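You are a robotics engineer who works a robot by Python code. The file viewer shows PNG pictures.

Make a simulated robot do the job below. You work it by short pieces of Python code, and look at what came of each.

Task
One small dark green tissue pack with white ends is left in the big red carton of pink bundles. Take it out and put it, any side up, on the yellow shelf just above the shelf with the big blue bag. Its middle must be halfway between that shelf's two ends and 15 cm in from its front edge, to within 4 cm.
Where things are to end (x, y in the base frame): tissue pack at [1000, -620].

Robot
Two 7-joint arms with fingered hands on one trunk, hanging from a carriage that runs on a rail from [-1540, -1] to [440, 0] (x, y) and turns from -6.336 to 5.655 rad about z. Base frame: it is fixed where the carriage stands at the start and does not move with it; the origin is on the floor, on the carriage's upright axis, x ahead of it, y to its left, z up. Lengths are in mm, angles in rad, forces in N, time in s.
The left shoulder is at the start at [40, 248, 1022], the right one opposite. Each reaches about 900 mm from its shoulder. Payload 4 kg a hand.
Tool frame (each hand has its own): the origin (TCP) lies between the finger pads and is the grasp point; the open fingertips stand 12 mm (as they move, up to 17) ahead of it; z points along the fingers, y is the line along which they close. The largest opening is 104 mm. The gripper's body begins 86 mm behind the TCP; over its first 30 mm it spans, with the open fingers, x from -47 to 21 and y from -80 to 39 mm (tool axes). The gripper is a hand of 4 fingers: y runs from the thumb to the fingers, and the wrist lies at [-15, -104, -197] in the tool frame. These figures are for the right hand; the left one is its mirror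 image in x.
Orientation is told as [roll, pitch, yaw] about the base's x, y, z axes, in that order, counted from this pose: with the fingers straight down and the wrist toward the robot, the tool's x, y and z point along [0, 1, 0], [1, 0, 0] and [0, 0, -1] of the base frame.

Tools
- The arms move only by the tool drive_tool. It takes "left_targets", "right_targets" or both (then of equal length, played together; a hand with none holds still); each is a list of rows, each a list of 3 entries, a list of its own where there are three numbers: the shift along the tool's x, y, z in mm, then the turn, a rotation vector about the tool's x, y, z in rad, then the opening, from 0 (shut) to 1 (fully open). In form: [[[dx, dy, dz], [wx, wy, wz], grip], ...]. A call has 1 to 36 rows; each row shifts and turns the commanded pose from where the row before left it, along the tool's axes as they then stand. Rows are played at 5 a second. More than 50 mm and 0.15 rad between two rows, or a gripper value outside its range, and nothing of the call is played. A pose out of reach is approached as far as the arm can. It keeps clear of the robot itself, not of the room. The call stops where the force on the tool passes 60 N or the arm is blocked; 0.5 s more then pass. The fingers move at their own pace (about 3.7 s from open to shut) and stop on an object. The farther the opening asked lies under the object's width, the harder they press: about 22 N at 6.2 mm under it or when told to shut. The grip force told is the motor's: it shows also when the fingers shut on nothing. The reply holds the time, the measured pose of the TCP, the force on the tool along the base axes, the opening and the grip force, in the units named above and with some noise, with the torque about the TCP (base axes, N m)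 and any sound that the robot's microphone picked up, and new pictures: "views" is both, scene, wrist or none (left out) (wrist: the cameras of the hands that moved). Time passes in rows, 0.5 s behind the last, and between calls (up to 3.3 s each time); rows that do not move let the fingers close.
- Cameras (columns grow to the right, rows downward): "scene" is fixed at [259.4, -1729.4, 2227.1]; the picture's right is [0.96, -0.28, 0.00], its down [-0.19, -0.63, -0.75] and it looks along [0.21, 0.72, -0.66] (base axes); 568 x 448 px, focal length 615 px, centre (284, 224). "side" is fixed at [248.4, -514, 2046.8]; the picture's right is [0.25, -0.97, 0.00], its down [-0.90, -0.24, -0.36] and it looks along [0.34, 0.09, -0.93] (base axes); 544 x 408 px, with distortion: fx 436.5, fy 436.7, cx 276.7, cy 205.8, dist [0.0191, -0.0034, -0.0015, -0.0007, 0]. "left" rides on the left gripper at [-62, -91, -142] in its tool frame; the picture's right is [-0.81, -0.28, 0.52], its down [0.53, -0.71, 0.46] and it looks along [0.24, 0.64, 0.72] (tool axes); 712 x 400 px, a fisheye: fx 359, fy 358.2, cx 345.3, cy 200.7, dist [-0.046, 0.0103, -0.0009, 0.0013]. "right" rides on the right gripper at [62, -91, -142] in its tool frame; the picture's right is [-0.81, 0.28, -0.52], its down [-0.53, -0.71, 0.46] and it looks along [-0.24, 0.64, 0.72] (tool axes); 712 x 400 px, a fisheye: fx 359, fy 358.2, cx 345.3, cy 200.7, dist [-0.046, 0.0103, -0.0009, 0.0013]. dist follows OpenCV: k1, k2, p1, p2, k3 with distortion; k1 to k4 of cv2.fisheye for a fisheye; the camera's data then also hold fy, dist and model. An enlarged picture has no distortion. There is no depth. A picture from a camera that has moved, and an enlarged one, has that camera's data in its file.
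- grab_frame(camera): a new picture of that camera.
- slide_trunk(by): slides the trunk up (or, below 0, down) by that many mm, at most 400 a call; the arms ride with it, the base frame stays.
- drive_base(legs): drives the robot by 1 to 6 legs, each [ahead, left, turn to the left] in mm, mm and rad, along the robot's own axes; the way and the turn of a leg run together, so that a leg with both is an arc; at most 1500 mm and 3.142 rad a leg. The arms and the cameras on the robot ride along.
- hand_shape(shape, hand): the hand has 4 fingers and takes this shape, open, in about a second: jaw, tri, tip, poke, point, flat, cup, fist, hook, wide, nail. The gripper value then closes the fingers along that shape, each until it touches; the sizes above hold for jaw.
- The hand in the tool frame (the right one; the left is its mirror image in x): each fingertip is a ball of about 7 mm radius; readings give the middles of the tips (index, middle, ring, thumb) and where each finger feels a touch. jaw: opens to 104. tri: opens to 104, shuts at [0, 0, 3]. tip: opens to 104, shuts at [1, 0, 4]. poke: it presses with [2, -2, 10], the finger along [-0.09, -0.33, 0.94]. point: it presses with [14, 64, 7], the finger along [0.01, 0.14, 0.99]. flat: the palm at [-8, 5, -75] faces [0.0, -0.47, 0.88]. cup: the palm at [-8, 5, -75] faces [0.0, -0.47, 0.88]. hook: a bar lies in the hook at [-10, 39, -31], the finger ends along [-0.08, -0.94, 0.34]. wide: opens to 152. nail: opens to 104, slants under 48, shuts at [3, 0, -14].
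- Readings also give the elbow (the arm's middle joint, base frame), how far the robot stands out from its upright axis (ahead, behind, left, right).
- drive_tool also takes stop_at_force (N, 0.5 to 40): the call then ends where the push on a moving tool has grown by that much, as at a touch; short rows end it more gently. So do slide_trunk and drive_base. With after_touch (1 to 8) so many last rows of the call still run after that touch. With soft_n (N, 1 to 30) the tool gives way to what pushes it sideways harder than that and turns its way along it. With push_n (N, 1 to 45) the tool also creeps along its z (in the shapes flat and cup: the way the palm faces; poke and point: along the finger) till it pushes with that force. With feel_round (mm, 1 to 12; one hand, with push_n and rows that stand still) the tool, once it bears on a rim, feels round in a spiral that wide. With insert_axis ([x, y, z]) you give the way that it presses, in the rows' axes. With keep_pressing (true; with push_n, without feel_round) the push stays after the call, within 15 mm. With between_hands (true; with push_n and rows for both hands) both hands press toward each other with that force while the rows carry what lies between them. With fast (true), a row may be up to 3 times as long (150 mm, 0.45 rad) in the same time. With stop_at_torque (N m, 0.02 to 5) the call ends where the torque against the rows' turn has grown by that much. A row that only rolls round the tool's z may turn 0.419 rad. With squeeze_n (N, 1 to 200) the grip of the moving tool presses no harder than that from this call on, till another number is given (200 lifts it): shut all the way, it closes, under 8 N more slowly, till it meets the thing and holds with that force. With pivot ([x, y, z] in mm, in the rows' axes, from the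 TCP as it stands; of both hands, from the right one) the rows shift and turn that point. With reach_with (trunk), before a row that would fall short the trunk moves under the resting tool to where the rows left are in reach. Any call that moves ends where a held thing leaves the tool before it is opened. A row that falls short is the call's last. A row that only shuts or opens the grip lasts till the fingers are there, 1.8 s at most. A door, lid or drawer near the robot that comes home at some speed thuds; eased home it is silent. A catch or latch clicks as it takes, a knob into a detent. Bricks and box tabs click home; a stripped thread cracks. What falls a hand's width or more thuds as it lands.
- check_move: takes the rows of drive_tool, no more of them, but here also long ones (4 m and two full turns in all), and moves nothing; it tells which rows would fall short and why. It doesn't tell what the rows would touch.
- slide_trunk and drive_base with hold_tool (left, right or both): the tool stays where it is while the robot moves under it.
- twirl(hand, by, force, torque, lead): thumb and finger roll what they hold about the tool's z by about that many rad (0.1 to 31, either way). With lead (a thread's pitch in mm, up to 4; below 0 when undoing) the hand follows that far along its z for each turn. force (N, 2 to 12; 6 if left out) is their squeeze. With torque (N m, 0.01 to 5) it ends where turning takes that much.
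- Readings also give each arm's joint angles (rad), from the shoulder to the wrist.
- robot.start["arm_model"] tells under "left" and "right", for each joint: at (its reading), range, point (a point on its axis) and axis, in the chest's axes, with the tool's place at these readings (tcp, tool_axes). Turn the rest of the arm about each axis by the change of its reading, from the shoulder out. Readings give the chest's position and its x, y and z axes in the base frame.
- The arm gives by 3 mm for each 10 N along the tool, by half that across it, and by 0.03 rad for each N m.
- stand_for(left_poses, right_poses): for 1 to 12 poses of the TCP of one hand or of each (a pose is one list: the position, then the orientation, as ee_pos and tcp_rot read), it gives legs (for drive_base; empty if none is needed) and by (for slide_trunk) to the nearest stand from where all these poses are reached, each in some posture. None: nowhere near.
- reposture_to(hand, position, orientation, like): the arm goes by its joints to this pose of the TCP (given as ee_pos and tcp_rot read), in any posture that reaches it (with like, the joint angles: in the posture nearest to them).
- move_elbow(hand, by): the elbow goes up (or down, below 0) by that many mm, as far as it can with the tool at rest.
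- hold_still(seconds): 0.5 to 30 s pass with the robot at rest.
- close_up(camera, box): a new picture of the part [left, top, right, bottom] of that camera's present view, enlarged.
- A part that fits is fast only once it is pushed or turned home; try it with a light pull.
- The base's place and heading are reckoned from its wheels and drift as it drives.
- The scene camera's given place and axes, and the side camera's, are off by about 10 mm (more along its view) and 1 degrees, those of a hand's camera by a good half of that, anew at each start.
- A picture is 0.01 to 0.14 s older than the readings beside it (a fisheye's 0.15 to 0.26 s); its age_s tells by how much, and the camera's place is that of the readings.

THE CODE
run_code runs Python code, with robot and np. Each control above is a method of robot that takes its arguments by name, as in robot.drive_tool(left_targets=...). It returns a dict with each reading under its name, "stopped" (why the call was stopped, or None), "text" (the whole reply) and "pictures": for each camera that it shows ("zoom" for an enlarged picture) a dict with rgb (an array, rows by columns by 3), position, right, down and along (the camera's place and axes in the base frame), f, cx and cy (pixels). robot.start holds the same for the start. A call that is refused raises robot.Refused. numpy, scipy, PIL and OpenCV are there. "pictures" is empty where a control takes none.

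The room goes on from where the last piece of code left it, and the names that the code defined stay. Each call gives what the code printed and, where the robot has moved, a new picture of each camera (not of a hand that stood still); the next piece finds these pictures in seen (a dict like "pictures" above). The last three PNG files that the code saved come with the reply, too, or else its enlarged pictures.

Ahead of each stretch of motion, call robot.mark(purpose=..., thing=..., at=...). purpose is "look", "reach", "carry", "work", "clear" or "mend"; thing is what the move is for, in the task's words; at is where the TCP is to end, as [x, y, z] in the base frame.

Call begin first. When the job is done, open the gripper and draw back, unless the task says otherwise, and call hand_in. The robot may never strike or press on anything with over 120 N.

Request:
begin()

```text
The code runs in /workdir/runs/start0.
time_s: 0.0
left_ee_pos: [386.4, -45.2, 593.0]
left_tcp_rot: [0.0, 0.0, 0.0]
left_contact_force: [0.1, 0.8, 0.0]
left_torque: [0.0, 0.0, -0.02]
left_opening: 103.6
left_finger_force: 0.2
left_shape: jaw
left_fingertips: [[-6.1, 57.6, 2.7], [11.3, 58.6, 3.8], [28.1, 60.0, 0.4], [0.3, -58.8, 2.5]]
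left_joint angles: [0.209, 0.159, -1.037, 1.932, -0.295, -1.571, 1.018]
left_elbow: [122.4, 275.7, 708.1]
right_ee_pos: [314.4, -387.8, 568.0]
right_tcp_rot: [0.0, -0.001, -0.002]
right_contact_force: [0.0, 0.7, -0.8]
right_torque: [-0.02, -0.02, 0.01]
right_opening: 103.7
right_finger_force: 0.1
right_shape: jaw
right_fingertips: [[5.5, 58.0, 3.0], [-11.5, 58.7, 4.7], [-28.2, 59.6, 0.0], [0.0, -59.3, 1.6]]
right_joint angles: [-0.487, 1.759, -0.567, 2.262, -0.236, -0.623, 1.923]
right_elbow: [84.7, -568.9, 1048.0]
trunk travel left (down, up): [-144.0, 619.0]
robot x, y, heading: [-1.0, 2.3, 0.0]
stands out: [462.0, 94.0, 346.0, 645.0]
chest position: [0.7, -0.3, 1020.7]
chest axes: [[1.0, 0.0, 0.0], [0.0, 1.0, 0.0], [0.0, 0.0, 1.0]]
at 0 s; pictures: scene, right, left, side
```

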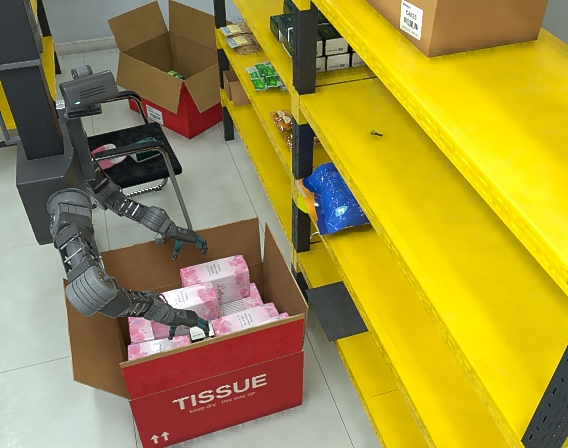

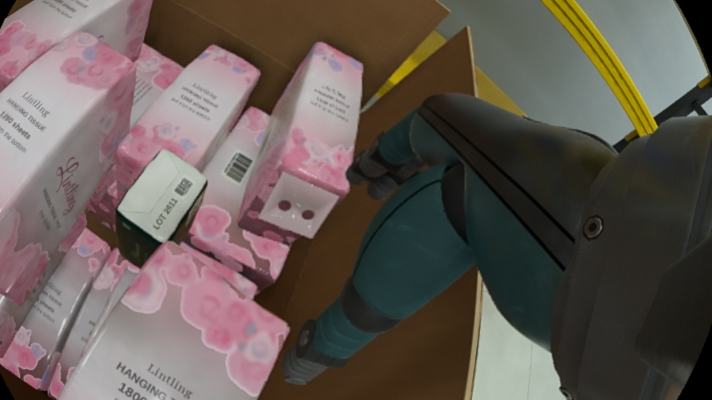

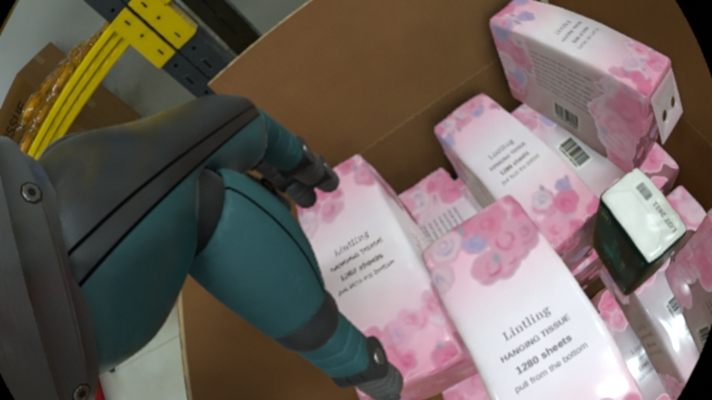

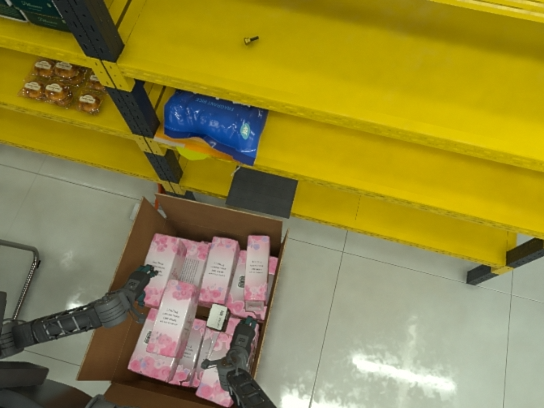

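```python
from PIL import Image
import json
s=robot.start
print(s.keys())
for k,p in s['pictures'].items():
    print(k,{a:(b if a!='rgb' else b.shape) for a,b in p.items()})
print(s['arm_model'])
def save(p,n):
    Image.fromarray(p['rgb']).save(n)
z1=robot.close_up(camera='side',box=[170,270,270,360]); save(z1['pictures']['zoom'],'a.png')
z2=robot.close_up(camera='scene',box=[150,280,260,370]); save(z2['pictures']['zoom'],'b.png')
z3=robot.close_up(camera='right',box=[60,110,280,310]); save(z3['pictures']['zoom'],'c.png')
for z in (z1,z2,z3):
    print({a:(b if a!='rgb' else b.shape) for a,b in z['pictures']['zoom'].items()})
```

```text
dict_keys(['stopped', 'text', 'time_s', 'left_ee_pos', 'left_tcp_rot', 'left_contact_force', 'left_torque', 'left_opening', 'left_finger_force', 'left_shape', 'left_fingertips', 'left_joint angles', 'left_elbow', 'right_ee_pos', 'right_tcp_rot', 'right_contact_force', 'right_torque', 'right_opening', 'right_finger_force', 'right_shape', 'right_fingertips', 'right_joint angles', 'right_elbow', 'trunk travel left (down, up)', 'robot x, y, heading', 'stands out', 'chest position', 'chest axes', 'pictures', 'arm_model'])
scene {'position': array([  259.4, -1729.4,  2227.1]), 'right': array([ 0.9592, -0.2829,  0.    ]), 'down': array([-0.1867, -0.633 , -0.7513]), 'along': array([ 0.2126,  0.7206, -0.6599]), 'f': 615.4, 'cx': 284.0, 'cy': 224.0, 'age_s': 0.038, 'rgb': (448, 568, 3)}
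right {'position': array([ 226.3, -324.8,  710.6]), 'right': array([ 0.2764, -0.8098,  0.5175]), 'down': array([-0.712 , -0.5342, -0.4557]), 'along': array([ 0.6456, -0.2426, -0.7242]), 'f': 359.0, 'cx': 345.3, 'cy': 200.7, 'fy': 358.2, 'dist': array([-0.046 ,  0.0103, -0.0009,  0.0013]), 'model': 'fisheye', 'age_s': 0.185, 'rgb': (400, 712, 3)}
left {'position': array([ 295.8, -107.4,  737. ]), 'right': array([-0.2748, -0.81  , -0.5181]), 'down': array([-0.7132,  0.533 , -0.4552]), 'along': array([ 0.6449,  0.2444, -0.7242]), 'f': 359.0, 'cx': 345.3, 'cy': 200.7, 'fy': 358.2, 'dist': array([-0.046 ,  0.0103, -0.0009,  0.0013]), 'model': 'fisheye', 'age_s': 0.246, 'rgb': (400, 712, 3)}
side {'position': array([ 248.4, -514. , 2046.8]), 'right': array([ 0.2521, -0.9677,  0.    ]), 'down': array([-0.9045, -0.2357, -0.3555]), 'along': array([ 0.344 ,  0.0896, -0.9347]), 'f': 436.5, 'cx': 276.7, 'cy': 205.8, 'fy': 436.7, 'dist': array([ 0.0191, -0.0034, -0.0015, -0.0007,  0.    ]), 'model': 'radial', 'age_s': 0.03, 'rgb': (408, 544, 3)}
{'left': {'at': [0.20874, 0.15917, -1.03655, 1.93208, -0.29548, -1.56992, 1.01788], 'range': [[-1.15192, 2.96706], [-0.40143, 2.56563], [-2.56563, 2.56563], [0.03491, 2.51327], [-2.86234, 2.86234], [-2.00713, 2.00713], [-3.00197, 3.00197]], 'point': [[40.0, 176.5, 0.0], [40.0, 248.3, 0.0], [59.9, 263.7, -94.0], [122.5, 273.5, -314.3], [181.4, 173.1, -306.9], [281.8, -30.3, -231.6], [314.9, -30.3, -275.5]], 'axis': [[0.0, -1.0, 0.0], [0.9783, 0.0, 0.2072], [-0.2046, -0.1585, 0.9659], [-0.8253, -0.5027, -0.2573], [-0.4201, 0.851, -0.3152], [-0.6797, -0.5252, -0.512], [-0.6016, -0.0002, 0.7988]], 'slides': [False, False, False, False, False, False, False], 'tcp': [386.2, -45.2, -428.8], 'tool_axes': [[-0.0001, 1.0, 0.0001], [1.0, 0.0001, -0.0002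], [-0.0002, 0.0001, -1.0]]}, 'right': {'at': [-0.48747, 1.75999, -0.56776, 2.26142, -0.23562, -0.62308, 1.92388], 'range': [[-1.15192, 2.96706], [-0.40143, 2.56563], [-2.56563, 2.56563], [0.03491, 2.51327], [-2.86234, 2.86234], [-2.00713, 2.00713], [-3.00197, 3.00197]], 'point': [[40.0, -176.5, 0.0], [40.0, -248.3, 0.0], [48.6, -343.9, 16.2], [83.9, -570.1, 27.4], [132.5, -533.7, -72.1], [210.8, -402.8, -256.2], [243.9, -402.8, -300.1]], 'axis': [[0.0, -1.0, 0.0], [-0.8835, 0.0, 0.4684], [0.0881, -0.9822, 0.1661], [0.863, 0.1585, 0.4798], [0.3274, 0.5477, -0.77], [0.7493, 0.3459, 0.5647], [0.6018, 0.0002, -0.7987]], 'slides': [False, False, False, False, False, False, False], 'tcp': [315.2, -387.8, -453.4], 'tool_axes': [[-0.0001, 1.0, 0.0001], [1.0, 0.0001, 0.0], [0.0, 0.0001, -1.0]]}}
{'position': array([ 248.4, -514. , 2046.8]), 'right': array([ 0.2521, -0.9677,  0.    ]), 'down': array([-0.9045, -0.2357, -0.3555]), 'along': array([ 0.344 ,  0.0896, -0.9347]), 'f': 1990.4, 'cx': 529.8, 'cy': -292.7, 'age_s': 0.03, 'rgb': (410, 544, 3)}
{'position': array([  259.4, -1729.4,  2227.1]), 'right': array([ 0.9592, -0.2829,  0.    ]), 'down': array([-0.1867, -0.633 , -0.7513]), 'along': array([ 0.2126,  0.7206, -0.6599]), 'f': 3063.5, 'cx': 677.2, 'cy': -278.8, 'age_s': 0.038, 'rgb': (448, 568, 3)}
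{'position': array([ 226.3, -324.8,  710.6]), 'right': array([ 0.2764, -0.8098,  0.5175]), 'down': array([-0.712 , -0.5342, -0.4557]), 'along': array([ 0.6456, -0.2426, -0.7242]), 'f': 758.9, 'cx': 851.5, 'cy': 325.8, 'age_s': 0.185, 'rgb': (712, 712, 3)}
at 0 s; pictures: a.png, b.png, c.png
```

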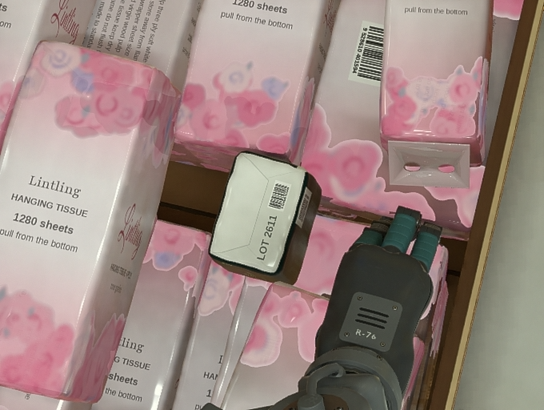

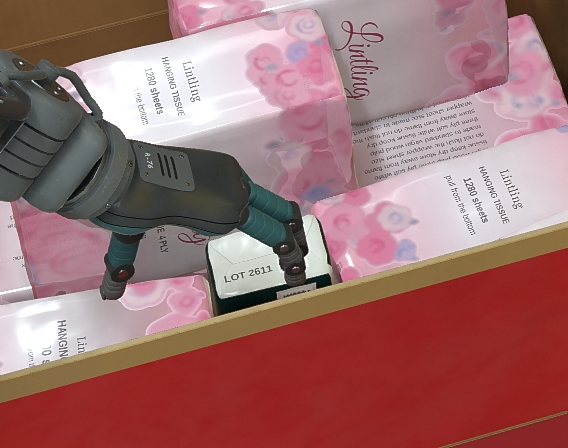

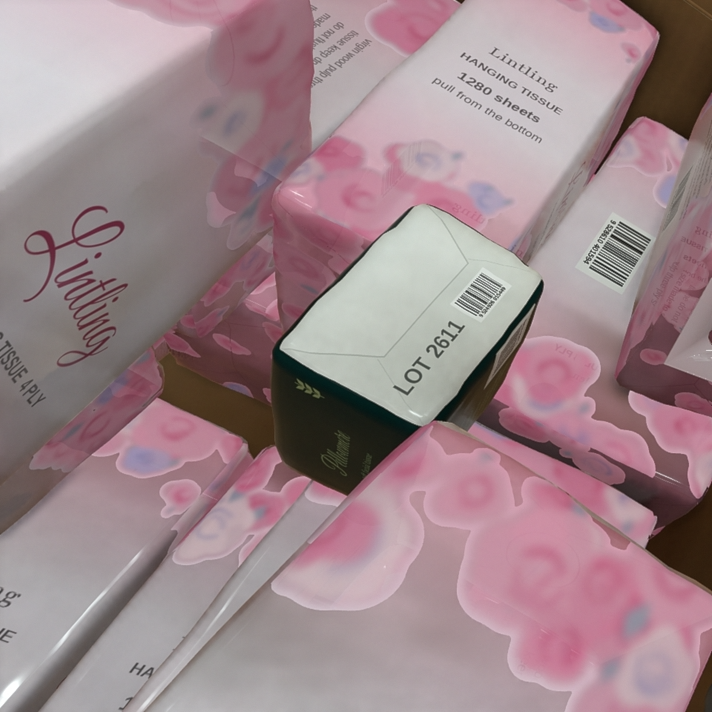

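```python
z4=robot.close_up(camera='left',box=[560,130,712,320]); save(z4['pictures']['zoom'],'a.png')
z5=robot.close_up(camera='side',box=[190,295,245,340]); save(z5['pictures']['zoom'],'b.png')
z6=robot.close_up(camera='right',box=[100,140,220,280]); save(z6['pictures']['zoom'],'c.png')
for z in (z4,z5,z6):
    print({a:(b if a!='rgb' else b.shape) for a,b in z['pictures']['zoom'].items()})
```

```text
{'position': array([ 295.8, -107.4,  737. ]), 'right': array([-0.2748, -0.81  , -0.5181]), 'down': array([-0.7132,  0.533 , -0.4552]), 'along': array([ 0.6449,  0.2444, -0.7242]), 'f': 563.5, 'cx': -392.6, 'cy': 276.4, 'age_s': 0.246, 'rgb': (712, 712, 3)}
{'position': array([ 248.4, -514. , 2046.8]), 'right': array([ 0.2521, -0.9677,  0.    ]), 'down': array([-0.9045, -0.2357, -0.3555]), 'along': array([ 0.344 ,  0.0896, -0.9347]), 'f': 3973.7, 'cx': 810.1, 'cy': -811.2, 'age_s': 0.03, 'rgb': (410, 544, 3)}
{'position': array([ 226.3, -324.8,  710.6]), 'right': array([ 0.2764, -0.8098,  0.5175]), 'down': array([-0.712 , -0.5342, -0.4557]), 'along': array([ 0.6456, -0.2426, -0.7242]), 'f': 1446.2, 'cx': 1241.6, 'cy': 307.1, 'age_s': 0.185, 'rgb': (712, 712, 3)}
at 0 s; pictures: a.png, b.png, c.png
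```

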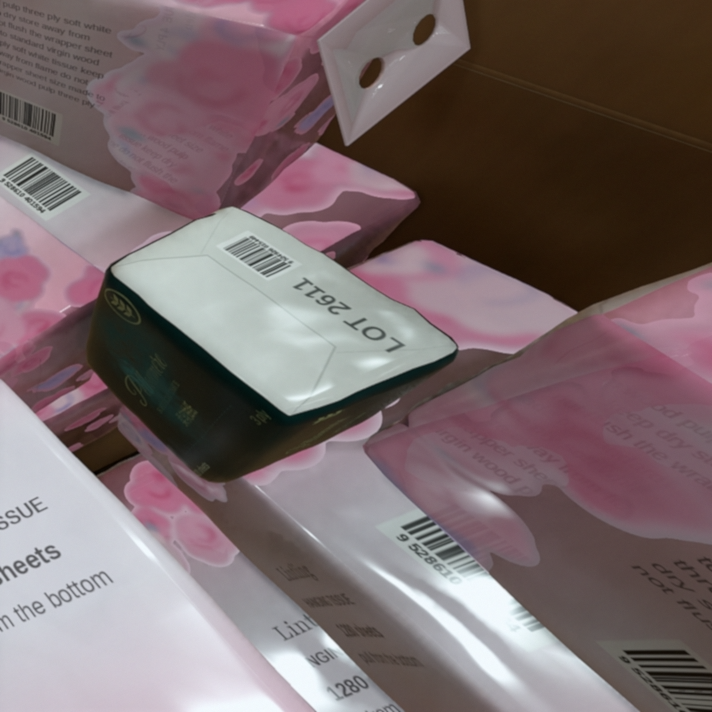

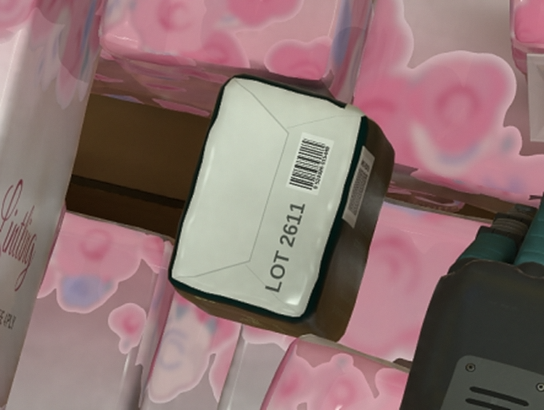

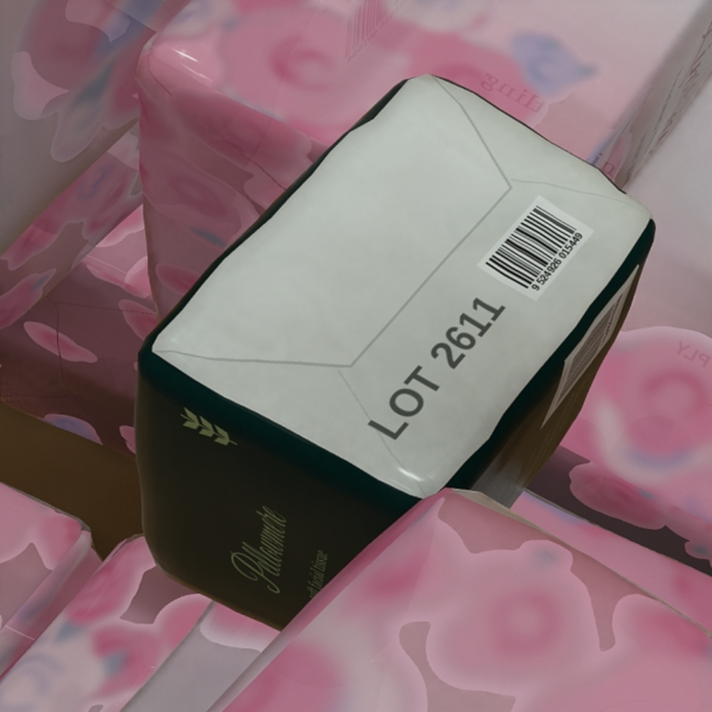

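```python
import cv2
def ray(p,u,v):
    if p.get('model')=='fisheye':
        K=np.array([[p['f'],0,p['cx']],[0,p['fy'],p['cy']],[0,0,1.]])
        x,y=cv2.fisheye.undistortPoints(np.array([[[u,v]]],float),K,np.array(p['dist'],float)).ravel()
    elif p.get('model')=='radial':
        K=np.array([[p['f'],0,p['cx']],[0,p['fy'],p['cy']],[0,0,1.]])
        x,y=cv2.undistortPoints(np.array([[[u,v]]],float),K,np.array(p['dist'],float)).ravel()
    else:
        x=(u-p['cx'])/p['f'];y=(v-p['cy'])/p['f']
    d=x*np.array(p['right'])+y*np.array(p['down'])+np.array(p['along'])
    return np.array(p['position'],float),d/np.linalg.norm(d)
def tri(*rs):
    A=np.zeros((3,3));b=np.zeros(3)
    for o,d in rs:
        M=np.eye(3)-np.outer(d,d);A+=M;b+=M@o
    P=np.linalg.solve(A,b)
    return P.round(1),[round(float(np.linalg.norm(np.cross(P-o,d))),1) for o,d in rs]
def proj(p,P):
    q=np.array(P,float)-p['position']
    c=np.array([q@p['right'],q@p['down'],q@p['along']])
    if p.get('model')=='fisheye':
        K=np.array([[p['f'],0,p['cx']],[0,p['fy'],p['cy']],[0,0,1.]])
        return cv2.fisheye.projectPoints(c.reshape(1,1,3),np.zeros(3),np.zeros(3),K,np.array(p['dist'],float))[0].ravel()
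    if p.get('model')=='radial':
        K=np.array([[p['f'],0,p['cx']],[0,p['fy'],p['cy']],[0,0,1.]])
        return cv2.projectPoints(c.reshape(1,1,3),np.zeros(3),np.zeros(3),K,np.array(p['dist'],float))[0].ravel()
    return np.array([p['cx']+p['f']*c[0]/c[2],p['cy']+p['f']*c[1]/c[2]])
def atz(r,z):
    o,d=r; return (o+d*(z-o[2])/d[2]).round(1)
Z=lambda z:z['pictures']['zoom']
S,R_,L=Z(z5),Z(z6),Z(z4)
pts={'A':((232,78),(420,76),(110,270)),'B':((362,112),(652,215),(232,208)),'C':((303,317),(425,497),(457,347)),'D':((172,280),(152,348),(290,416)),'E':((288,134),(511,187),(201,254)),'F':((250,261),(351,367),(334,346))}
for k,(a,b,c) in pts.items():
    print(k,tri(ray(R_,*b),ray(L,*c)),tri(ray(S,*a),ray(R_,*b),ray(L,*c)))
print('Dbottom',tri(ray(R_,158,566),ray(L,218,483)))
z7=robot.close_up(camera='scene',box=[270,0,568,240]); save(Z(z7),'a.png')
z8=robot.close_up(camera='scene',box=[290,200,568,448]); save(Z(z8),'b.png')
z9=robot.close_up(camera='side',box=[60,0,330,210]); save(Z(z9),'c.png')
```

```text
A (array([ 403.7, -234.4,  429.3]), [1.7, 1.7]) (array([ 409.8, -233. ,  424.2]), [7.1, 0.8, 6.5])
B (array([ 403.5, -286.5,  429.2]), [2.1, 2.1]) (array([ 409.9, -286.5,  423.6]), [7.0, 0.5, 6.7])
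C (array([ 326. , -286.5,  432. ]), [2.8, 2.8]) (array([ 329.2, -286.5,  429.8]), [5.2, 0.7, 5.6])
D (array([ 327.3, -235.9,  429.2]), [3.2, 3.2]) (array([ 329.9, -234.3,  428.8]), [5.6, 2.4, 5.7])
E (array([ 391.1, -262.2,  431.1]), [1.6, 1.6]) (array([ 395.3, -261.3,  428. ]), [5.6, 0.7, 5.0])
F (array([ 340.6, -262.9,  432.6]), [2.4, 2.4]) (array([ 343.9, -261.8,  431.2]), [5.9, 1.5, 5.4])
Dbottom (array([ 324.4, -235.3,  318.5]), [4.2, 4.2])
at 0 s; pictures: a.png, b.png, c.png
```

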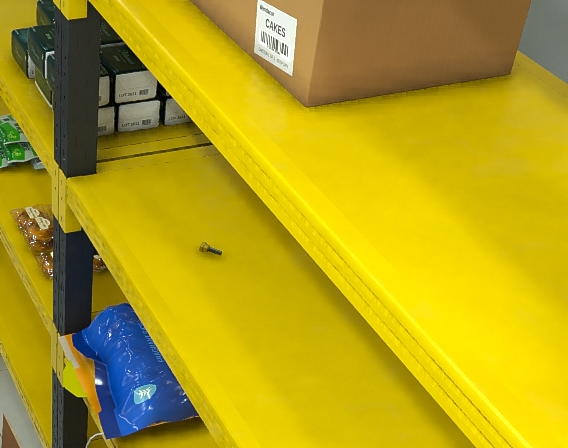

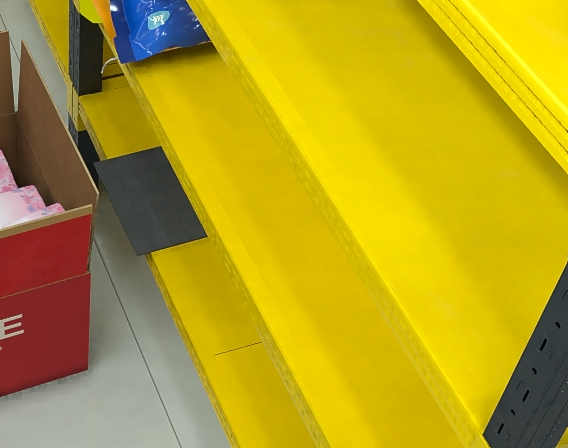

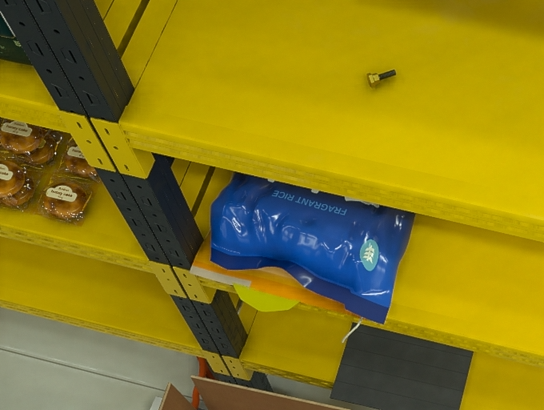

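```python
print('bolt',tri(ray(Z(z7),204,247),ray(Z(z9),373,80)))
print('bolt end',tri(ray(Z(z7),221,253),ray(Z(z9),395,73)))
print('post back',tri(ray(Z(z7),97,173),ray(Z(z9),134,90)))
print('post front',tri(ray(Z(z7),66,177),ray(Z(z9),118,122)))
print('bag logo',tri(ray(Z(z7),145,393),ray(Z(z9),369,255)))
print('bag corner',tri(ray(Z(z7),105,439),ray(Z(z9),384,323)))
print('mat corner',tri(ray(Z(z8),94,161),ray(s['pictures']['side'],225,206)))
z10=robot.close_up(camera='side',box=[272,0,544,300]); save(Z(z10),'a.png')
z11=robot.close_up(camera='scene',box=[0,40,320,448]); save(Z(z11),'b.png')
z12=robot.close_up(camera='side',box=[0,170,320,408]); save(Z(z12),'c.png')
```

```text
bolt (array([ 981.4, -247.2, 1173.5]), [5.7, 5.7])
bolt end (array([1001.5, -270.8, 1172.1]), [6.5, 6.5])
post back (array([ 891.9,   44.6, 1169.7]), [5.4, 5.4])
post front (array([ 832.9,   40.5, 1175.5]), [2.5, 2.5])
bag logo (array([ 896.8, -245.6,  875.9]), [4.9, 4.9])
bag corner (array([ 807.9, -292.1,  828.2]), [2.2, 2.2])
mat corner (array([ 804.2, -157.6,  418.4]), [8.9, 8.9])
at 0 s; pictures: a.png, b.png, c.png
```

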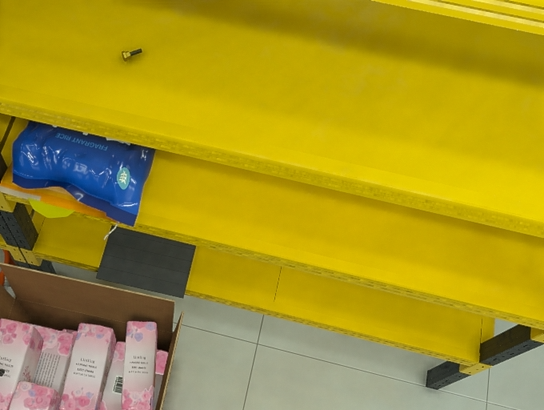

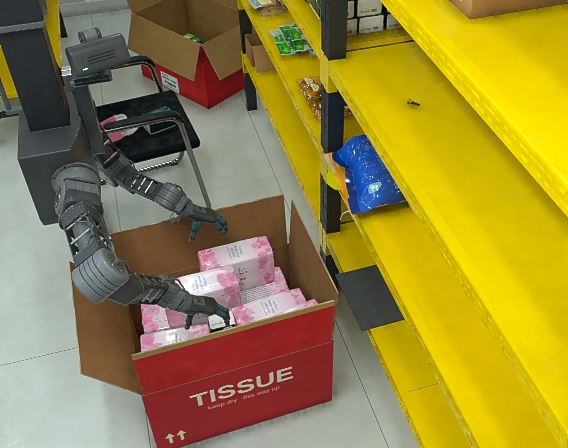

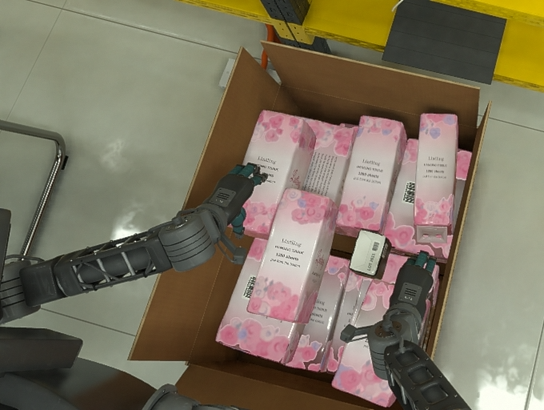

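```python
sc=s['pictures']['scene'];sd=s['pictures']['side']
print('right flap far top',tri(ray(Z(z11),335,302),ray(Z(z12),490,103)))
print('far flap left top',tri(ray(Z(z11),292,201),ray(Z(z12),262,42)))
print('far flap right top',tri(ray(Z(z11),338,293),ray(Z(z12),479,88)))
print('left flap far top',tri(ray(Z(z11),284,196),ray(Z(z12),242,49)))
print('left flap near top',tri(ray(Z(z11),70,264),ray(Z(z12),130,359)))
print('shelf edge scene',[atz(ray(Z(z8),*p),1170) for p in [(207,0),(300,152),(400,318),(480,440)]])
print('shelf edge side',[atz(ray(Z(z10),*p),1170) for p in [(0,99),(160,137),(350,180),(544,223)]])
print('upper edge')
for z in (1500,1540,1580):
    print(z,[atz(ray(Z(z7),*p),z) for p in [(135,0),(568,425)]],[atz(ray(Z(z10),*p),z-50) for p in [(378,0),(544,33)]])
print('post right',atz(ray(Z(z8),483,435),1170))
# robot self check: fingertips
def Rm(rpy):
    from scipy.spatial.transform import Rotation as Ro
    return Ro.from_euler('xyz',rpy).as_matrix()@np.array([[0,1,0],[1,0,0],[0,0,-1.]]).T
for h in ('left','right'):
    for t in s[h+'_fingertips']:
        P=np.array(s[h+'_ee_pos'])+Rm(s[h+'_tcp_rot'])@np.array(t)
        print(h,P.round(0),proj(Z(z2),P).round(0),proj(Z(z1),P).round(0),proj(Z(z12),P).round(0),proj(Z(z11),P).round(0))
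for P in ([404,-234,429],[404,-287,429],[326,-287,431],[327,-236,430]): print(proj(Z(z2),P).round(0))
rp=s['pictures']['right'];lp=s['pictures']['left']
Image.fromarray(rp['rgb']).resize((1424,800),Image.LANCZOS).save('a.png')
Image.fromarray(lp['rgb']).resize((1424,800),Image.LANCZOS).save('b.png')
```

```text
right flap far top (array([ 709.6, -437.5,  610.9]), [6.3, 6.3])
far flap left top (array([709.1,  48.2, 622.3]), [0.4, 0.4])
far flap right top (array([ 730.9, -408.6,  615.6]), [4.0, 4.0])
left flap far top (array([686.5,  83.3, 621.4]), [2.5, 2.5])
left flap near top (array([-19. , 117.9, 468.4]), [77.8, 77.8])
shelf edge scene [array([ 847.9, -544.8, 1170. ]), array([ 844.3, -869.6, 1170. ]), array([  839.7, -1133.7,  1170. ]), array([  843.4, -1288.9,  1170. ])]
shelf edge side [array([ 829.1,  -58. , 1170. ]), array([ 824. , -352.5, 1170. ]), array([ 822.3, -681.8, 1170. ]), array([ 822.3, -998.8, 1170. ])]
upper edge
1500 [array([ 939.8,   14.8, 1500. ]), array([  975.2, -1087.8,  1500. ])] [array([ 913.8, -624.2, 1450. ]), array([ 912.4, -834.6, 1450. ])]
1540 [array([ 902.3,  -81.2, 1540. ]), array([  935.8, -1123.1,  1540. ])] [array([ 869.2, -616.8, 1490. ]), array([ 867.9, -813.1, 1490. ])]
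1580 [array([ 864.9, -177.1, 1580. ]), array([  896.4, -1158.4,  1580. ])] [array([ 824.6, -609.5, 1530. ]), array([ 823.4, -791.6, 1530. ])]
post right [  849.5 -1284.9  1170. ]
left [444. -51. 590.] [ 286. -104.] [-10.  21.] [267. 180.] [225. 241.]
left [445. -34. 589.] [ 283. -118.] [-31.  14.] [259. 178.] [225. 237.]
left [446. -17. 593.] [ 280. -137.] [-53.   6.] [251. 175.] [224. 233.]
left [328. -45. 590.] [132. -79.] [-74. 174.] [243. 238.] [191. 246.]
right [ 372. -382.  565.] [278. 270.] [397. 238.] [420. 262.] [224. 323.]
right [ 373. -399.  563.] [284. 291.] [420. 243.] [428. 264.] [225. 328.]
right [ 374. -416.  568.] [289. 305.] [442. 247.] [437. 265.] [226. 331.]
right [ 255. -388.  566.] [107. 314.] [358. 406.] [405. 325.] [186. 333.]
[298. 225.]
[312. 279.]
[206. 301.]
[196. 249.]
at 0 s; pictures: a.png, b.png
```

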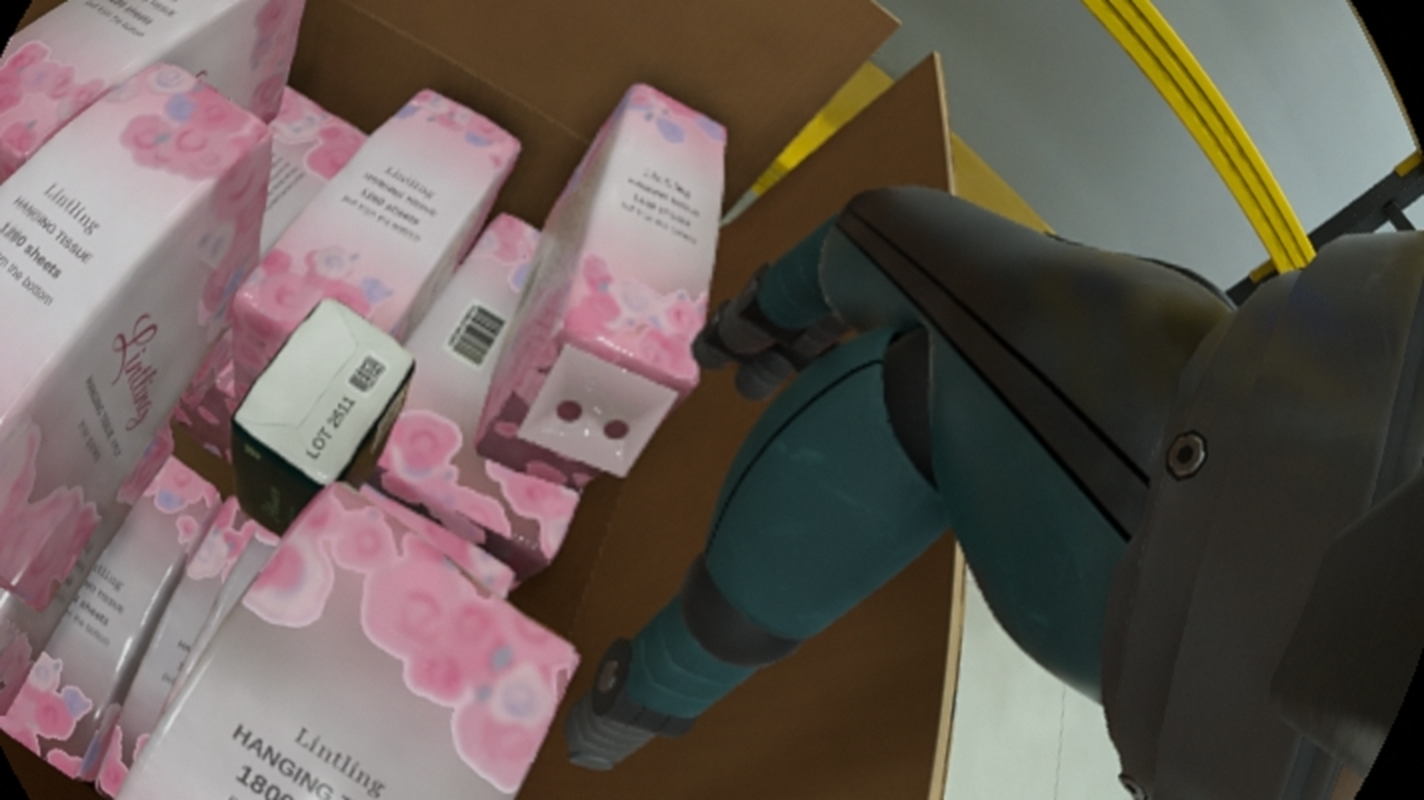

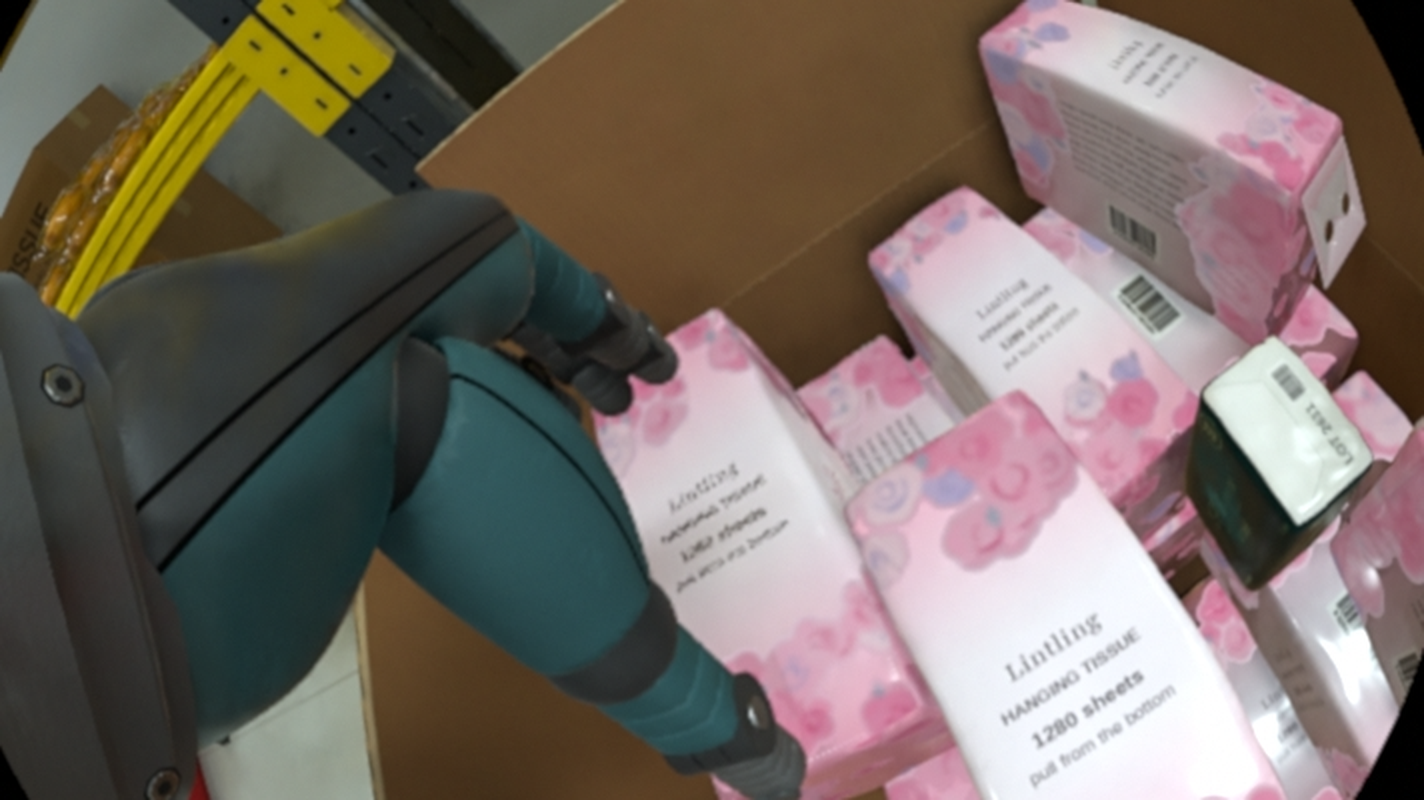

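```python
from scipy.spatial.transform import Rotation as Ro, Slerp
from scipy.optimize import least_squares
print('big left bundle far right top',tri(ray(rp,134,65),ray(lp,511,196),ray(Z(z1),165,72)))
print('big left bundle near right top',tri(ray(Z(z12),304,326),ray(Z(z2),33,215)))
print('beyond near-left top',tri(ray(Z(z3),280,192),ray(Z(z1),176,135)))
print('near right far-left top',tri(ray(Z(z3),435,422),ray(Z(z4),590,315),ray(Z(z1),275,285)))
print('far right near-left top',tri(ray(rp,284,162),ray(lp,648,95),ray(Z(z1),385,137)))
def line_from(c1,a,b,c2,pts):
    o,d1=ray(c1,*a);_,d2=ray(c1,*b);n=np.cross(d1,d2)
    out=[]
    for p in pts:
        o2,d=ray(c2,*p);out.append((o2+d*((o-o2)@n)/(d@n)).round(0))
    return out
print('right flap top edge',line_from(Z(z11),(133,356),(335,302),rp,[(467,27),(475,90),(480,280),(472,398)]))
am=s['arm_model']
def fk(h,q,pts=False):
    m=am[h];R=np.eye(3);t=np.zeros(3);P=[]
    for i in range(7):
        p=np.array(m['point'][i]);a=np.array(m['axis'][i]);a=a/np.linalg.norm(a)
        P.append(R@p+t)
        Ri=Ro.from_rotvec(a*(q[i]-m['at'][i])).as_matrix()
        t=R@(p-Ri@p)+t;R=R@Ri
    out=(R@np.array(m['tcp'])+t,R@np.array(m['tool_axes']).T)
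    return out+(np.array(P),) if pts else out
def ik(h,p,R,q0,w=0.5):
    rg=np.array(am[h]['range']);q0=np.clip(q0,rg[:,0]+1e-3,rg[:,1]-1e-3)
    def f(q):
        a,b=fk(h,q);return np.r_[a-p,300*Ro.from_matrix(b@R.T).as_rotvec(),w*(q-q0)]
    r=least_squares(f,q0,bounds=(rg[:,0],rg[:,1]))
    return r.x,np.linalg.norm(r.fun[:6])
def Rg(th):
    z=np.array([np.sin(th),0,-np.cos(th)]);y=np.array([0,1.,0]);return np.c_[np.cross(y,z),y,z]
chest=np.array(s['chest position'])
R0=Rm(s['right_tcp_rot']);p0=np.array(s['right_ee_pos'])
for thd in (0,15,20):
    q=np.array(s['right_joint angles']);G=Rg(np.radians(thd))
    sl=Slerp([0,1],Ro.from_matrix([R0,G]))
    for t in np.linspace(0,1,11):
        q,e=ik('right',p0+(np.array([335,-260,500])-p0)*t-chest,sl(t).as_matrix(),q)
    print(thd,q.round(2),round(e,1))
    q,e=ik('right',np.array([358,-260,395])-chest,G,q)
    print(q.round(2),round(e,1),(fk('right',q,True)[2]+chest)[[3,5]].round(0).tolist())
```

```text
big left bundle far right top (array([ 452.9, -155.2,  451.5]), [4.7, 6.0, 6.4])
big left bundle near right top (array([ 208.8, -179.4,  442. ]), [6.8, 6.8])
beyond near-left top (array([ 425.6, -159.9,  343.8]), [1.3, 1.3])
near right far-left top (array([ 319.3, -293.4,  464.6]), [0.5, 4.3, 4.1])
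far right near-left top (array([ 447.7, -342.2,  459.3]), [3.2, 6.5, 5.4])
right flap top edge [array([ 694., -430.,  603.]), array([ 521., -438.,  603.]), array([ 328., -446.,  602.]), array([ 265., -450.,  603.])]
0 [-1.15  2.57 -0.04  2.04 -1.97 -0.39  3.  ] 59.9
[-1.15  2.49 -0.02  2.02 -2.03 -0.31  3.  ] 161.8 [[288.0, -446.0, 1097.0], [329.0, -377.0, 754.0]]
15 [ 0.33  1.28 -1.18  1.95  1.6  -0.41 -1.42] 0.0
[ 0.25  0.99 -1.12  1.54  1.78 -0.45 -1.77] 0.0 [[104.0, -505.0, 829.0], [321.0, -364.0, 589.0]]
20 [ 1.41  1.19 -2.47  1.97  0.8   0.04 -0.45] 0.0
[ 1.06  0.94 -2.29  1.57  0.89  0.21 -0.51] 0.0 [[215.0, -496.0, 900.0], [305.0, -364.0, 585.0]]
at 0 s; pictures: none, as the robot has not moved
```

```python
print('flower',tri(ray(Z(z3),345,560),ray(Z(z1),263,338)))
print('nr far right corner',tri(ray(rp,289,329),ray(Z(z12),438,279)))
def rpy(R): return Ro.from_matrix(R@np.array([[0,1,0],[1,0,0],[0,0,-1.]])).as_euler('xyz')
def rows_from(p,R,poses):
    rows=[]
    for p2,R2,g in poses:
        rows.append([(R.T@(np.array(p2)-p)).tolist(),Ro.from_matrix(R.T@R2).as_rotvec().tolist(),float(g)])
        p,R=np.array(p2,float),R2
    return rows
def bez(P,t):
    P=[np.array(x,float) for x in P]
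    while len(P)>1: P=[a+(b-a)*t for a,b in zip(P[:-1],P[1:])]
    return P[0]
def ease(t,k=0.5): return (1-k)*t+k*(3*t*t-2*t**3)
def path(P,Ra,Rb,ga,gb,n,r0=0,r1=1,k=0.5):
    sl=Slerp([0,1],Ro.from_matrix([Ra,Rb]));out=[]
    for i in range(1,n+1):
        t=i/n;u=ease(float(np.clip((t-r0)/(r1-r0),0,1)),k)
        out.append((bez(P,ease(t,k)),sl(np.clip(u,0,1)).as_matrix(),ga+(gb-ga)*t))
    return out
def mx(rows): return round(max(np.linalg.norm(r[0]) for r in rows),1),round(max(np.linalg.norm(r[1]) for r in rows),3)
def dik(h,p,R,q):
    q=np.array(q,float)
    for _ in range(30):
        a,b=fk(h,q);e=np.r_[p-a,300*Ro.from_matrix(R@b.T).as_rotvec()]
        if np.linalg.norm(e)<0.05:break
        J=np.zeros((6,7))
        for i in range(7):
            d=np.zeros(7);d[i]=1e-4;a2,b2=fk(h,q+d);J[:,i]=np.r_[a2-a,300*Ro.from_matrix(b2@b.T).as_rotvec()]/1e-4
        q+=J.T@np.linalg.solve(J@J.T+25*np.eye(6),e)
    return q
TH=np.radians(15);G=Rg(TH)
def Rp(psi,th=TH):
    f=np.array([np.cos(psi),np.sin(psi),0]);u=np.array([0,0,1.])
    z=np.cos(th)*f-np.sin(th)*u;x=np.sin(th)*f+np.cos(th)*u
    return np.c_[x,np.cross(z,x),z]
pre=np.array([361,-260,478.]);gp=np.array([361,-260,397.])
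A=path([p0,[335,-300,572],[361,-260,550],pre],R0,G,1,0.85,15)
rowsA=rows_from(p0,R0,A);print(mx(rowsA))
B=path([pre,gp],G,G,.85,.85,3)
off=np.array([230,0,400.])
F=Rp(0)
C=path([gp,[400,-330,600],[450,-560,850],np.array([720,-620,1245])-off],G,F,.4,.4,14)
D=path([C[-1][0],np.array([976,-620,1216])-off],F,F,.4,.4,4)
q=np.array(s['right_joint angles'])
for p,R,g in A+B+C+D:
    q=dik('right',p-chest,R,q);print(p.round(0),q.round(2),(fk('right',q,True)[2]+chest)[[3,5]].round(0).tolist())
print(robot.check_move(right_targets=rows_from(p0,R0,A+B+C+D))['text'])
```

```text
flower (array([ 284.8, -291. ,  419. ]), [1.8, 1.8])
nr far right corner (array([ 350.9, -422.3,  375.8]), [15.2, 15.2])
(np.float64(15.3), np.float64(0.132))
[ 317. -378.  568.] [-0.5   1.75 -0.55  2.27 -0.25 -0.61  1.87] [[83.0, -571.0, 1044.0], [212.0, -397.0, 765.0]]
[ 320. -365.  568.] [-0.53  1.72 -0.5   2.27 -0.24 -0.59  1.77] [[81.0, -572.0, 1036.0], [215.0, -391.0, 764.0]]
[ 324. -351.  568.] [-0.56  1.68 -0.45  2.27 -0.22 -0.55  1.64] [[76.0, -573.0, 1025.0], [219.0, -385.0, 763.0]]
[ 329. -337.  567.] [-0.6   1.62 -0.37  2.26 -0.16 -0.51  1.44] [[67.0, -573.0, 1009.0], [225.0, -379.0, 760.0]]
[ 333. -322.  564.] [-0.62  1.53 -0.31  2.25 -0.02 -0.45  1.14] [[52.0, -572.0, 985.0], [232.0, -373.0, 757.0]]
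[ 338. -309.  560.] [-0.52  1.45 -0.36  2.22  0.17 -0.41  0.8 ] [[40.0, -569.0, 962.0], [241.0, -369.0, 752.0]]
[ 343. -296.  555.] [-0.35  1.41 -0.51  2.19  0.34 -0.37  0.51] [[43.0, -566.0, 949.0], [251.0, -366.0, 746.0]]
[ 348. -286.  548.] [-0.18  1.38 -0.67  2.15  0.53 -0.34  0.21] [[50.0, -564.0, 938.0], [262.0, -364.0, 739.0]]
[ 352. -277.  539.] [-0.02  1.36 -0.82  2.11  0.75 -0.31 -0.1 ] [[60.0, -561.0, 930.0], [273.0, -362.0, 731.0]]
[ 355. -271.  529.] [ 0.13  1.33 -0.97  2.06  0.98 -0.31 -0.43] [[71.0, -558.0, 923.0], [284.0, -362.0, 721.0]]
[ 358. -266.  519.] [ 0.24  1.3  -1.07  2.    1.21 -0.31 -0.74] [[82.0, -554.0, 916.0], [295.0, -362.0, 711.0]]
[ 359. -263.  507.] [ 0.3   1.27 -1.13  1.95  1.39 -0.34 -1.02] [[90.0, -550.0, 908.0], [304.0, -362.0, 700.0]]
[ 360. -261.  496.] [ 0.33  1.24 -1.15  1.9   1.52 -0.38 -1.23] [[95.0, -546.0, 899.0], [313.0, -363.0, 690.0]]
[ 361. -260.  486.] [ 0.33  1.21 -1.15  1.86  1.6  -0.43 -1.39] [[99.0, -542.0, 890.0], [319.0, -364.0, 680.0]]
[ 361. -260.  478.] [ 0.33  1.18 -1.15  1.82  1.65 -0.46 -1.5 ] [[101.0, -538.0, 884.0], [324.0, -364.0, 672.0]]
[ 361. -260.  454.] [ 0.32  1.13 -1.16  1.74  1.68 -0.45 -1.57] [[104.0, -530.0, 868.0], [324.0, -364.0, 648.0]]
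[ 361. -260.  421.] [ 0.29  1.05 -1.15  1.63  1.74 -0.44 -1.68] [[106.0, -516.0, 847.0], [324.0, -364.0, 615.0]]
[ 361. -260.  397.] [ 0.27  0.99 -1.14  1.54  1.78 -0.45 -1.77] [[107.0, -505.0, 831.0], [324.0, -364.0, 591.0]]
[ 366. -270.  423.] [ 0.39  1.06 -1.24  1.64  1.59 -0.51 -1.59] [[120.0, -517.0, 854.0], [339.0, -358.0, 627.0]]
[ 373. -285.  458.] [ 0.5   1.12 -1.28  1.75  1.41 -0.65 -1.46] [[129.0, -527.0, 877.0], [355.0, -350.0, 672.0]]
[ 381. -307.  501.] [ 0.6   1.17 -1.29  1.85  1.29 -0.85 -1.44] [[135.0, -535.0, 898.0], [371.0, -341.0, 721.0]]
[ 391. -334.  548.] [ 0.7   1.21 -1.29  1.95  1.21 -1.08 -1.49] [[139.0, -542.0, 918.0], [384.0, -333.0, 772.0]]
[ 402. -367.  599.] [ 0.8   1.25 -1.29  2.02  1.15 -1.3  -1.59] [[140.0, -547.0, 936.0], [390.0, -327.0, 819.0]]
[ 413. -405.  650.] [ 0.89  1.29 -1.29  2.09  1.06 -1.49 -1.75] [[137.0, -553.0, 953.0], [390.0, -326.0, 858.0]]
[ 425. -444.  699.] [ 0.95  1.35 -1.3   2.15  0.95 -1.62 -1.96] [[126.0, -559.0, 970.0], [383.0, -332.0, 888.0]]
[ 437. -483.  743.] [ 0.99  1.44 -1.31  2.2   0.79 -1.67 -2.19] [[106.0, -566.0, 987.0], [371.0, -347.0, 908.0]]
[ 449. -519.  780.] [ 1.01  1.54 -1.33  2.23  0.62 -1.63 -2.43] [[79.0, -572.0, 1005.0], [355.0, -369.0, 917.0]]
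[ 460. -551.  808.] [ 1.    1.64 -1.34  2.25  0.44 -1.5  -2.62] [[50.0, -574.0, 1023.0], [338.0, -399.0, 917.0]]
[ 469. -578.  828.] [ 0.98  1.73 -1.36  2.23  0.26 -1.34 -2.75] [[25.0, -574.0, 1039.0], [322.0, -431.0, 912.0]]
[ 478. -597.  839.] [ 0.95  1.8  -1.39  2.19  0.08 -1.17 -2.81] [[8.0, -572.0, 1051.0], [310.0, -464.0, 902.0]]
[ 485. -611.  844.] [ 0.92  1.83 -1.41  2.14 -0.09 -1.02 -2.82] [[-0.0, -570.0, 1058.0], [301.0, -493.0, 891.0]]
[ 490. -620.  845.] [ 0.91  1.85 -1.44  2.09 -0.24 -0.92 -2.8 ] [[-4.0, -569.0, 1061.0], [296.0, -516.0, 882.0]]
[ 542. -620.  839.] [ 0.92  1.69 -1.38  1.95 -0.18 -0.92 -2.89] [[36.0, -574.0, 1031.0], [348.0, -516.0, 876.0]]
[ 618. -620.  830.] [ 0.95  1.47 -1.31  1.71 -0.13 -0.89 -3.02] [[97.0, -568.0, 990.0], [424.0, -516.0, 867.0]]
[ 694. -620.  822.] [ 1.01  1.23 -1.28  1.41 -0.11 -0.81 -3.13] [[161.0, -544.0, 955.0], [500.0, -516.0, 858.0]]
[ 746. -620.  816.] [ 1.07  1.05 -1.27  1.15 -0.11 -0.73 -3.19] [[209.0, -515.0, 938.0], [552.0, -516.0, 853.0]]
every row is in reach
right fingertips at the last pose, as now bent (base frame): [[752.0, -677.0, 821.0], [749.0, -678.0, 805.0], [741.0, -678.0, 789.0], [750.0, -560.0, 816.0]]
at 0 s; pictures: scene, side
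```

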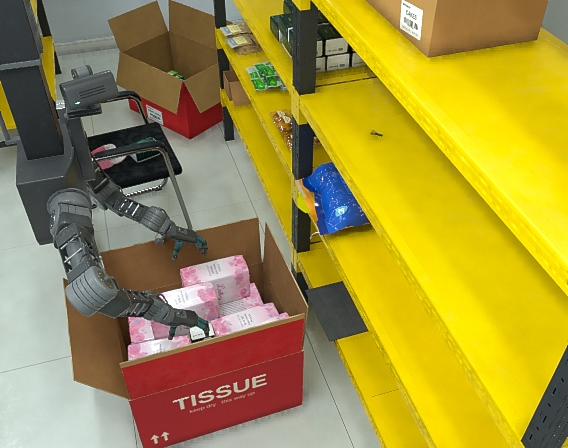

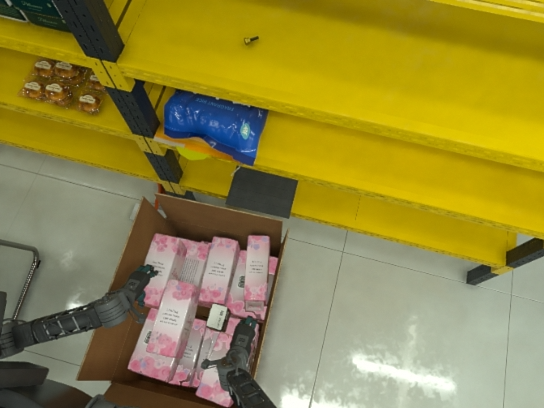

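```python
z13=robot.close_up(camera='side',box=[175,315,285,408]); save(Z(z13),'a.png')
z14=robot.close_up(camera='scene',box=[115,310,215,385]); save(Z(z14),'b.png')
z15=robot.close_up(camera='right',box=[50,220,300,400]); save(Z(z15),'c.png')
```

```text
at 0 s; pictures: a.png, b.png, c.png
```

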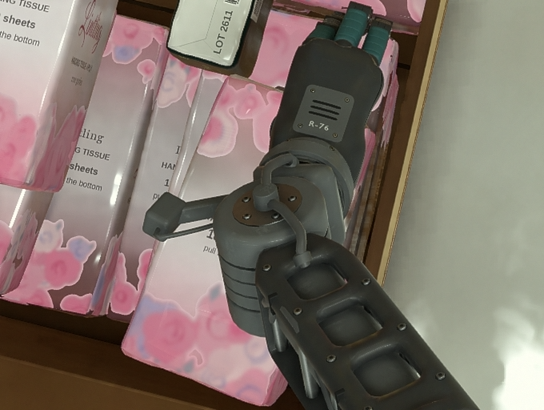

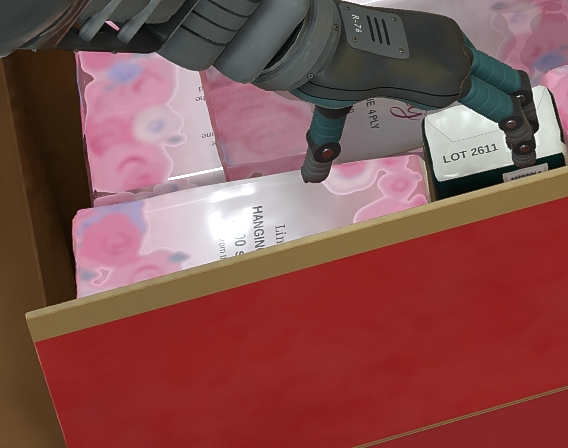

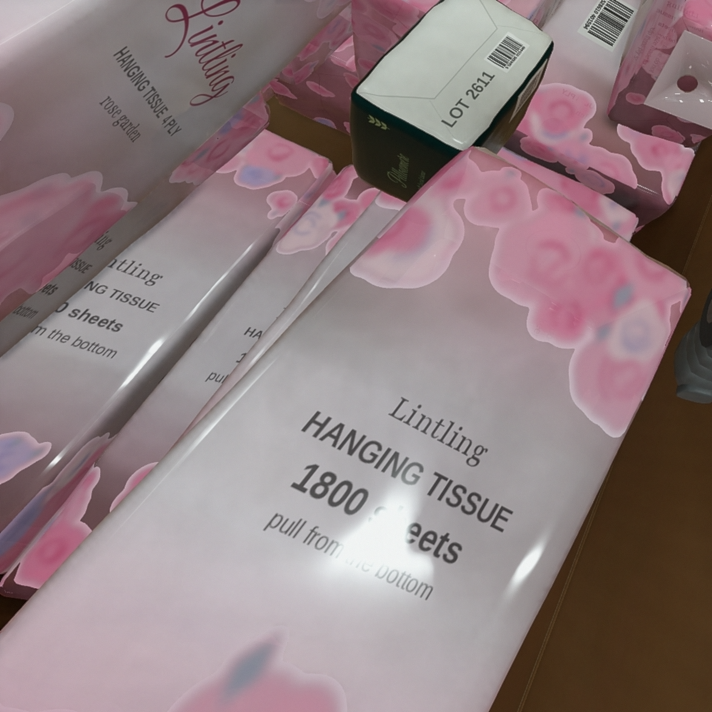

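```python
print('H',tri(ray(Z(z15),315,425),ray(Z(z14),258,210)))
print('L',tri(ray(Z(z15),398,410),ray(Z(z14),279,227)))
print('p',tri(ray(Z(z15),270,523),ray(Z(z13),206,250)))
print('flower',tri(ray(Z(z15),352,270),ray(Z(z13),196,150)),tri(ray(Z(z15),352,270),ray(Z(z14),325,168)))
print('corner',tri(ray(Z(z15),472,149),ray(Z(z13),231,76)),tri(ray(Z(z15),472,149),ray(Z(z14),422,155)))
print('near corner',tri(ray(Z(z14),77,210),ray(Z(z13),122,346)))
print('pack D',tri(ray(Z(z15),355,92),ray(Z(z14),426,120)),tri(ray(Z(z13),168,47),ray(Z(z14),426,120)))
```

```text
H (array([ 222.8, -308.4,  469.3]), [0.2, 0.2])
L (array([ 233.4, -326. ,  470.3]), [0.3, 0.3])
p (array([ 198. , -312.4,  458.5]), [1.6, 1.6])
flower (array([ 265. , -283.5,  452.6]), [2.7, 2.7]) (array([ 265.3, -288. ,  468.6]), [2.8, 2.8])
corner (array([ 325.8, -290.9,  446.2]), [0.9, 0.9]) (array([ 324.6, -291.5,  461.4]), [4.8, 4.8])
near corner (array([ 115.2, -270.7,  462.2]), [0.9, 0.9])
pack D (array([ 334.9, -232.9,  424.3]), [3.4, 3.4]) (array([ 336.6, -230.5,  424.7]), [0.9, 0.9])
at 0 s; pictures: none, as the robot has not moved
```

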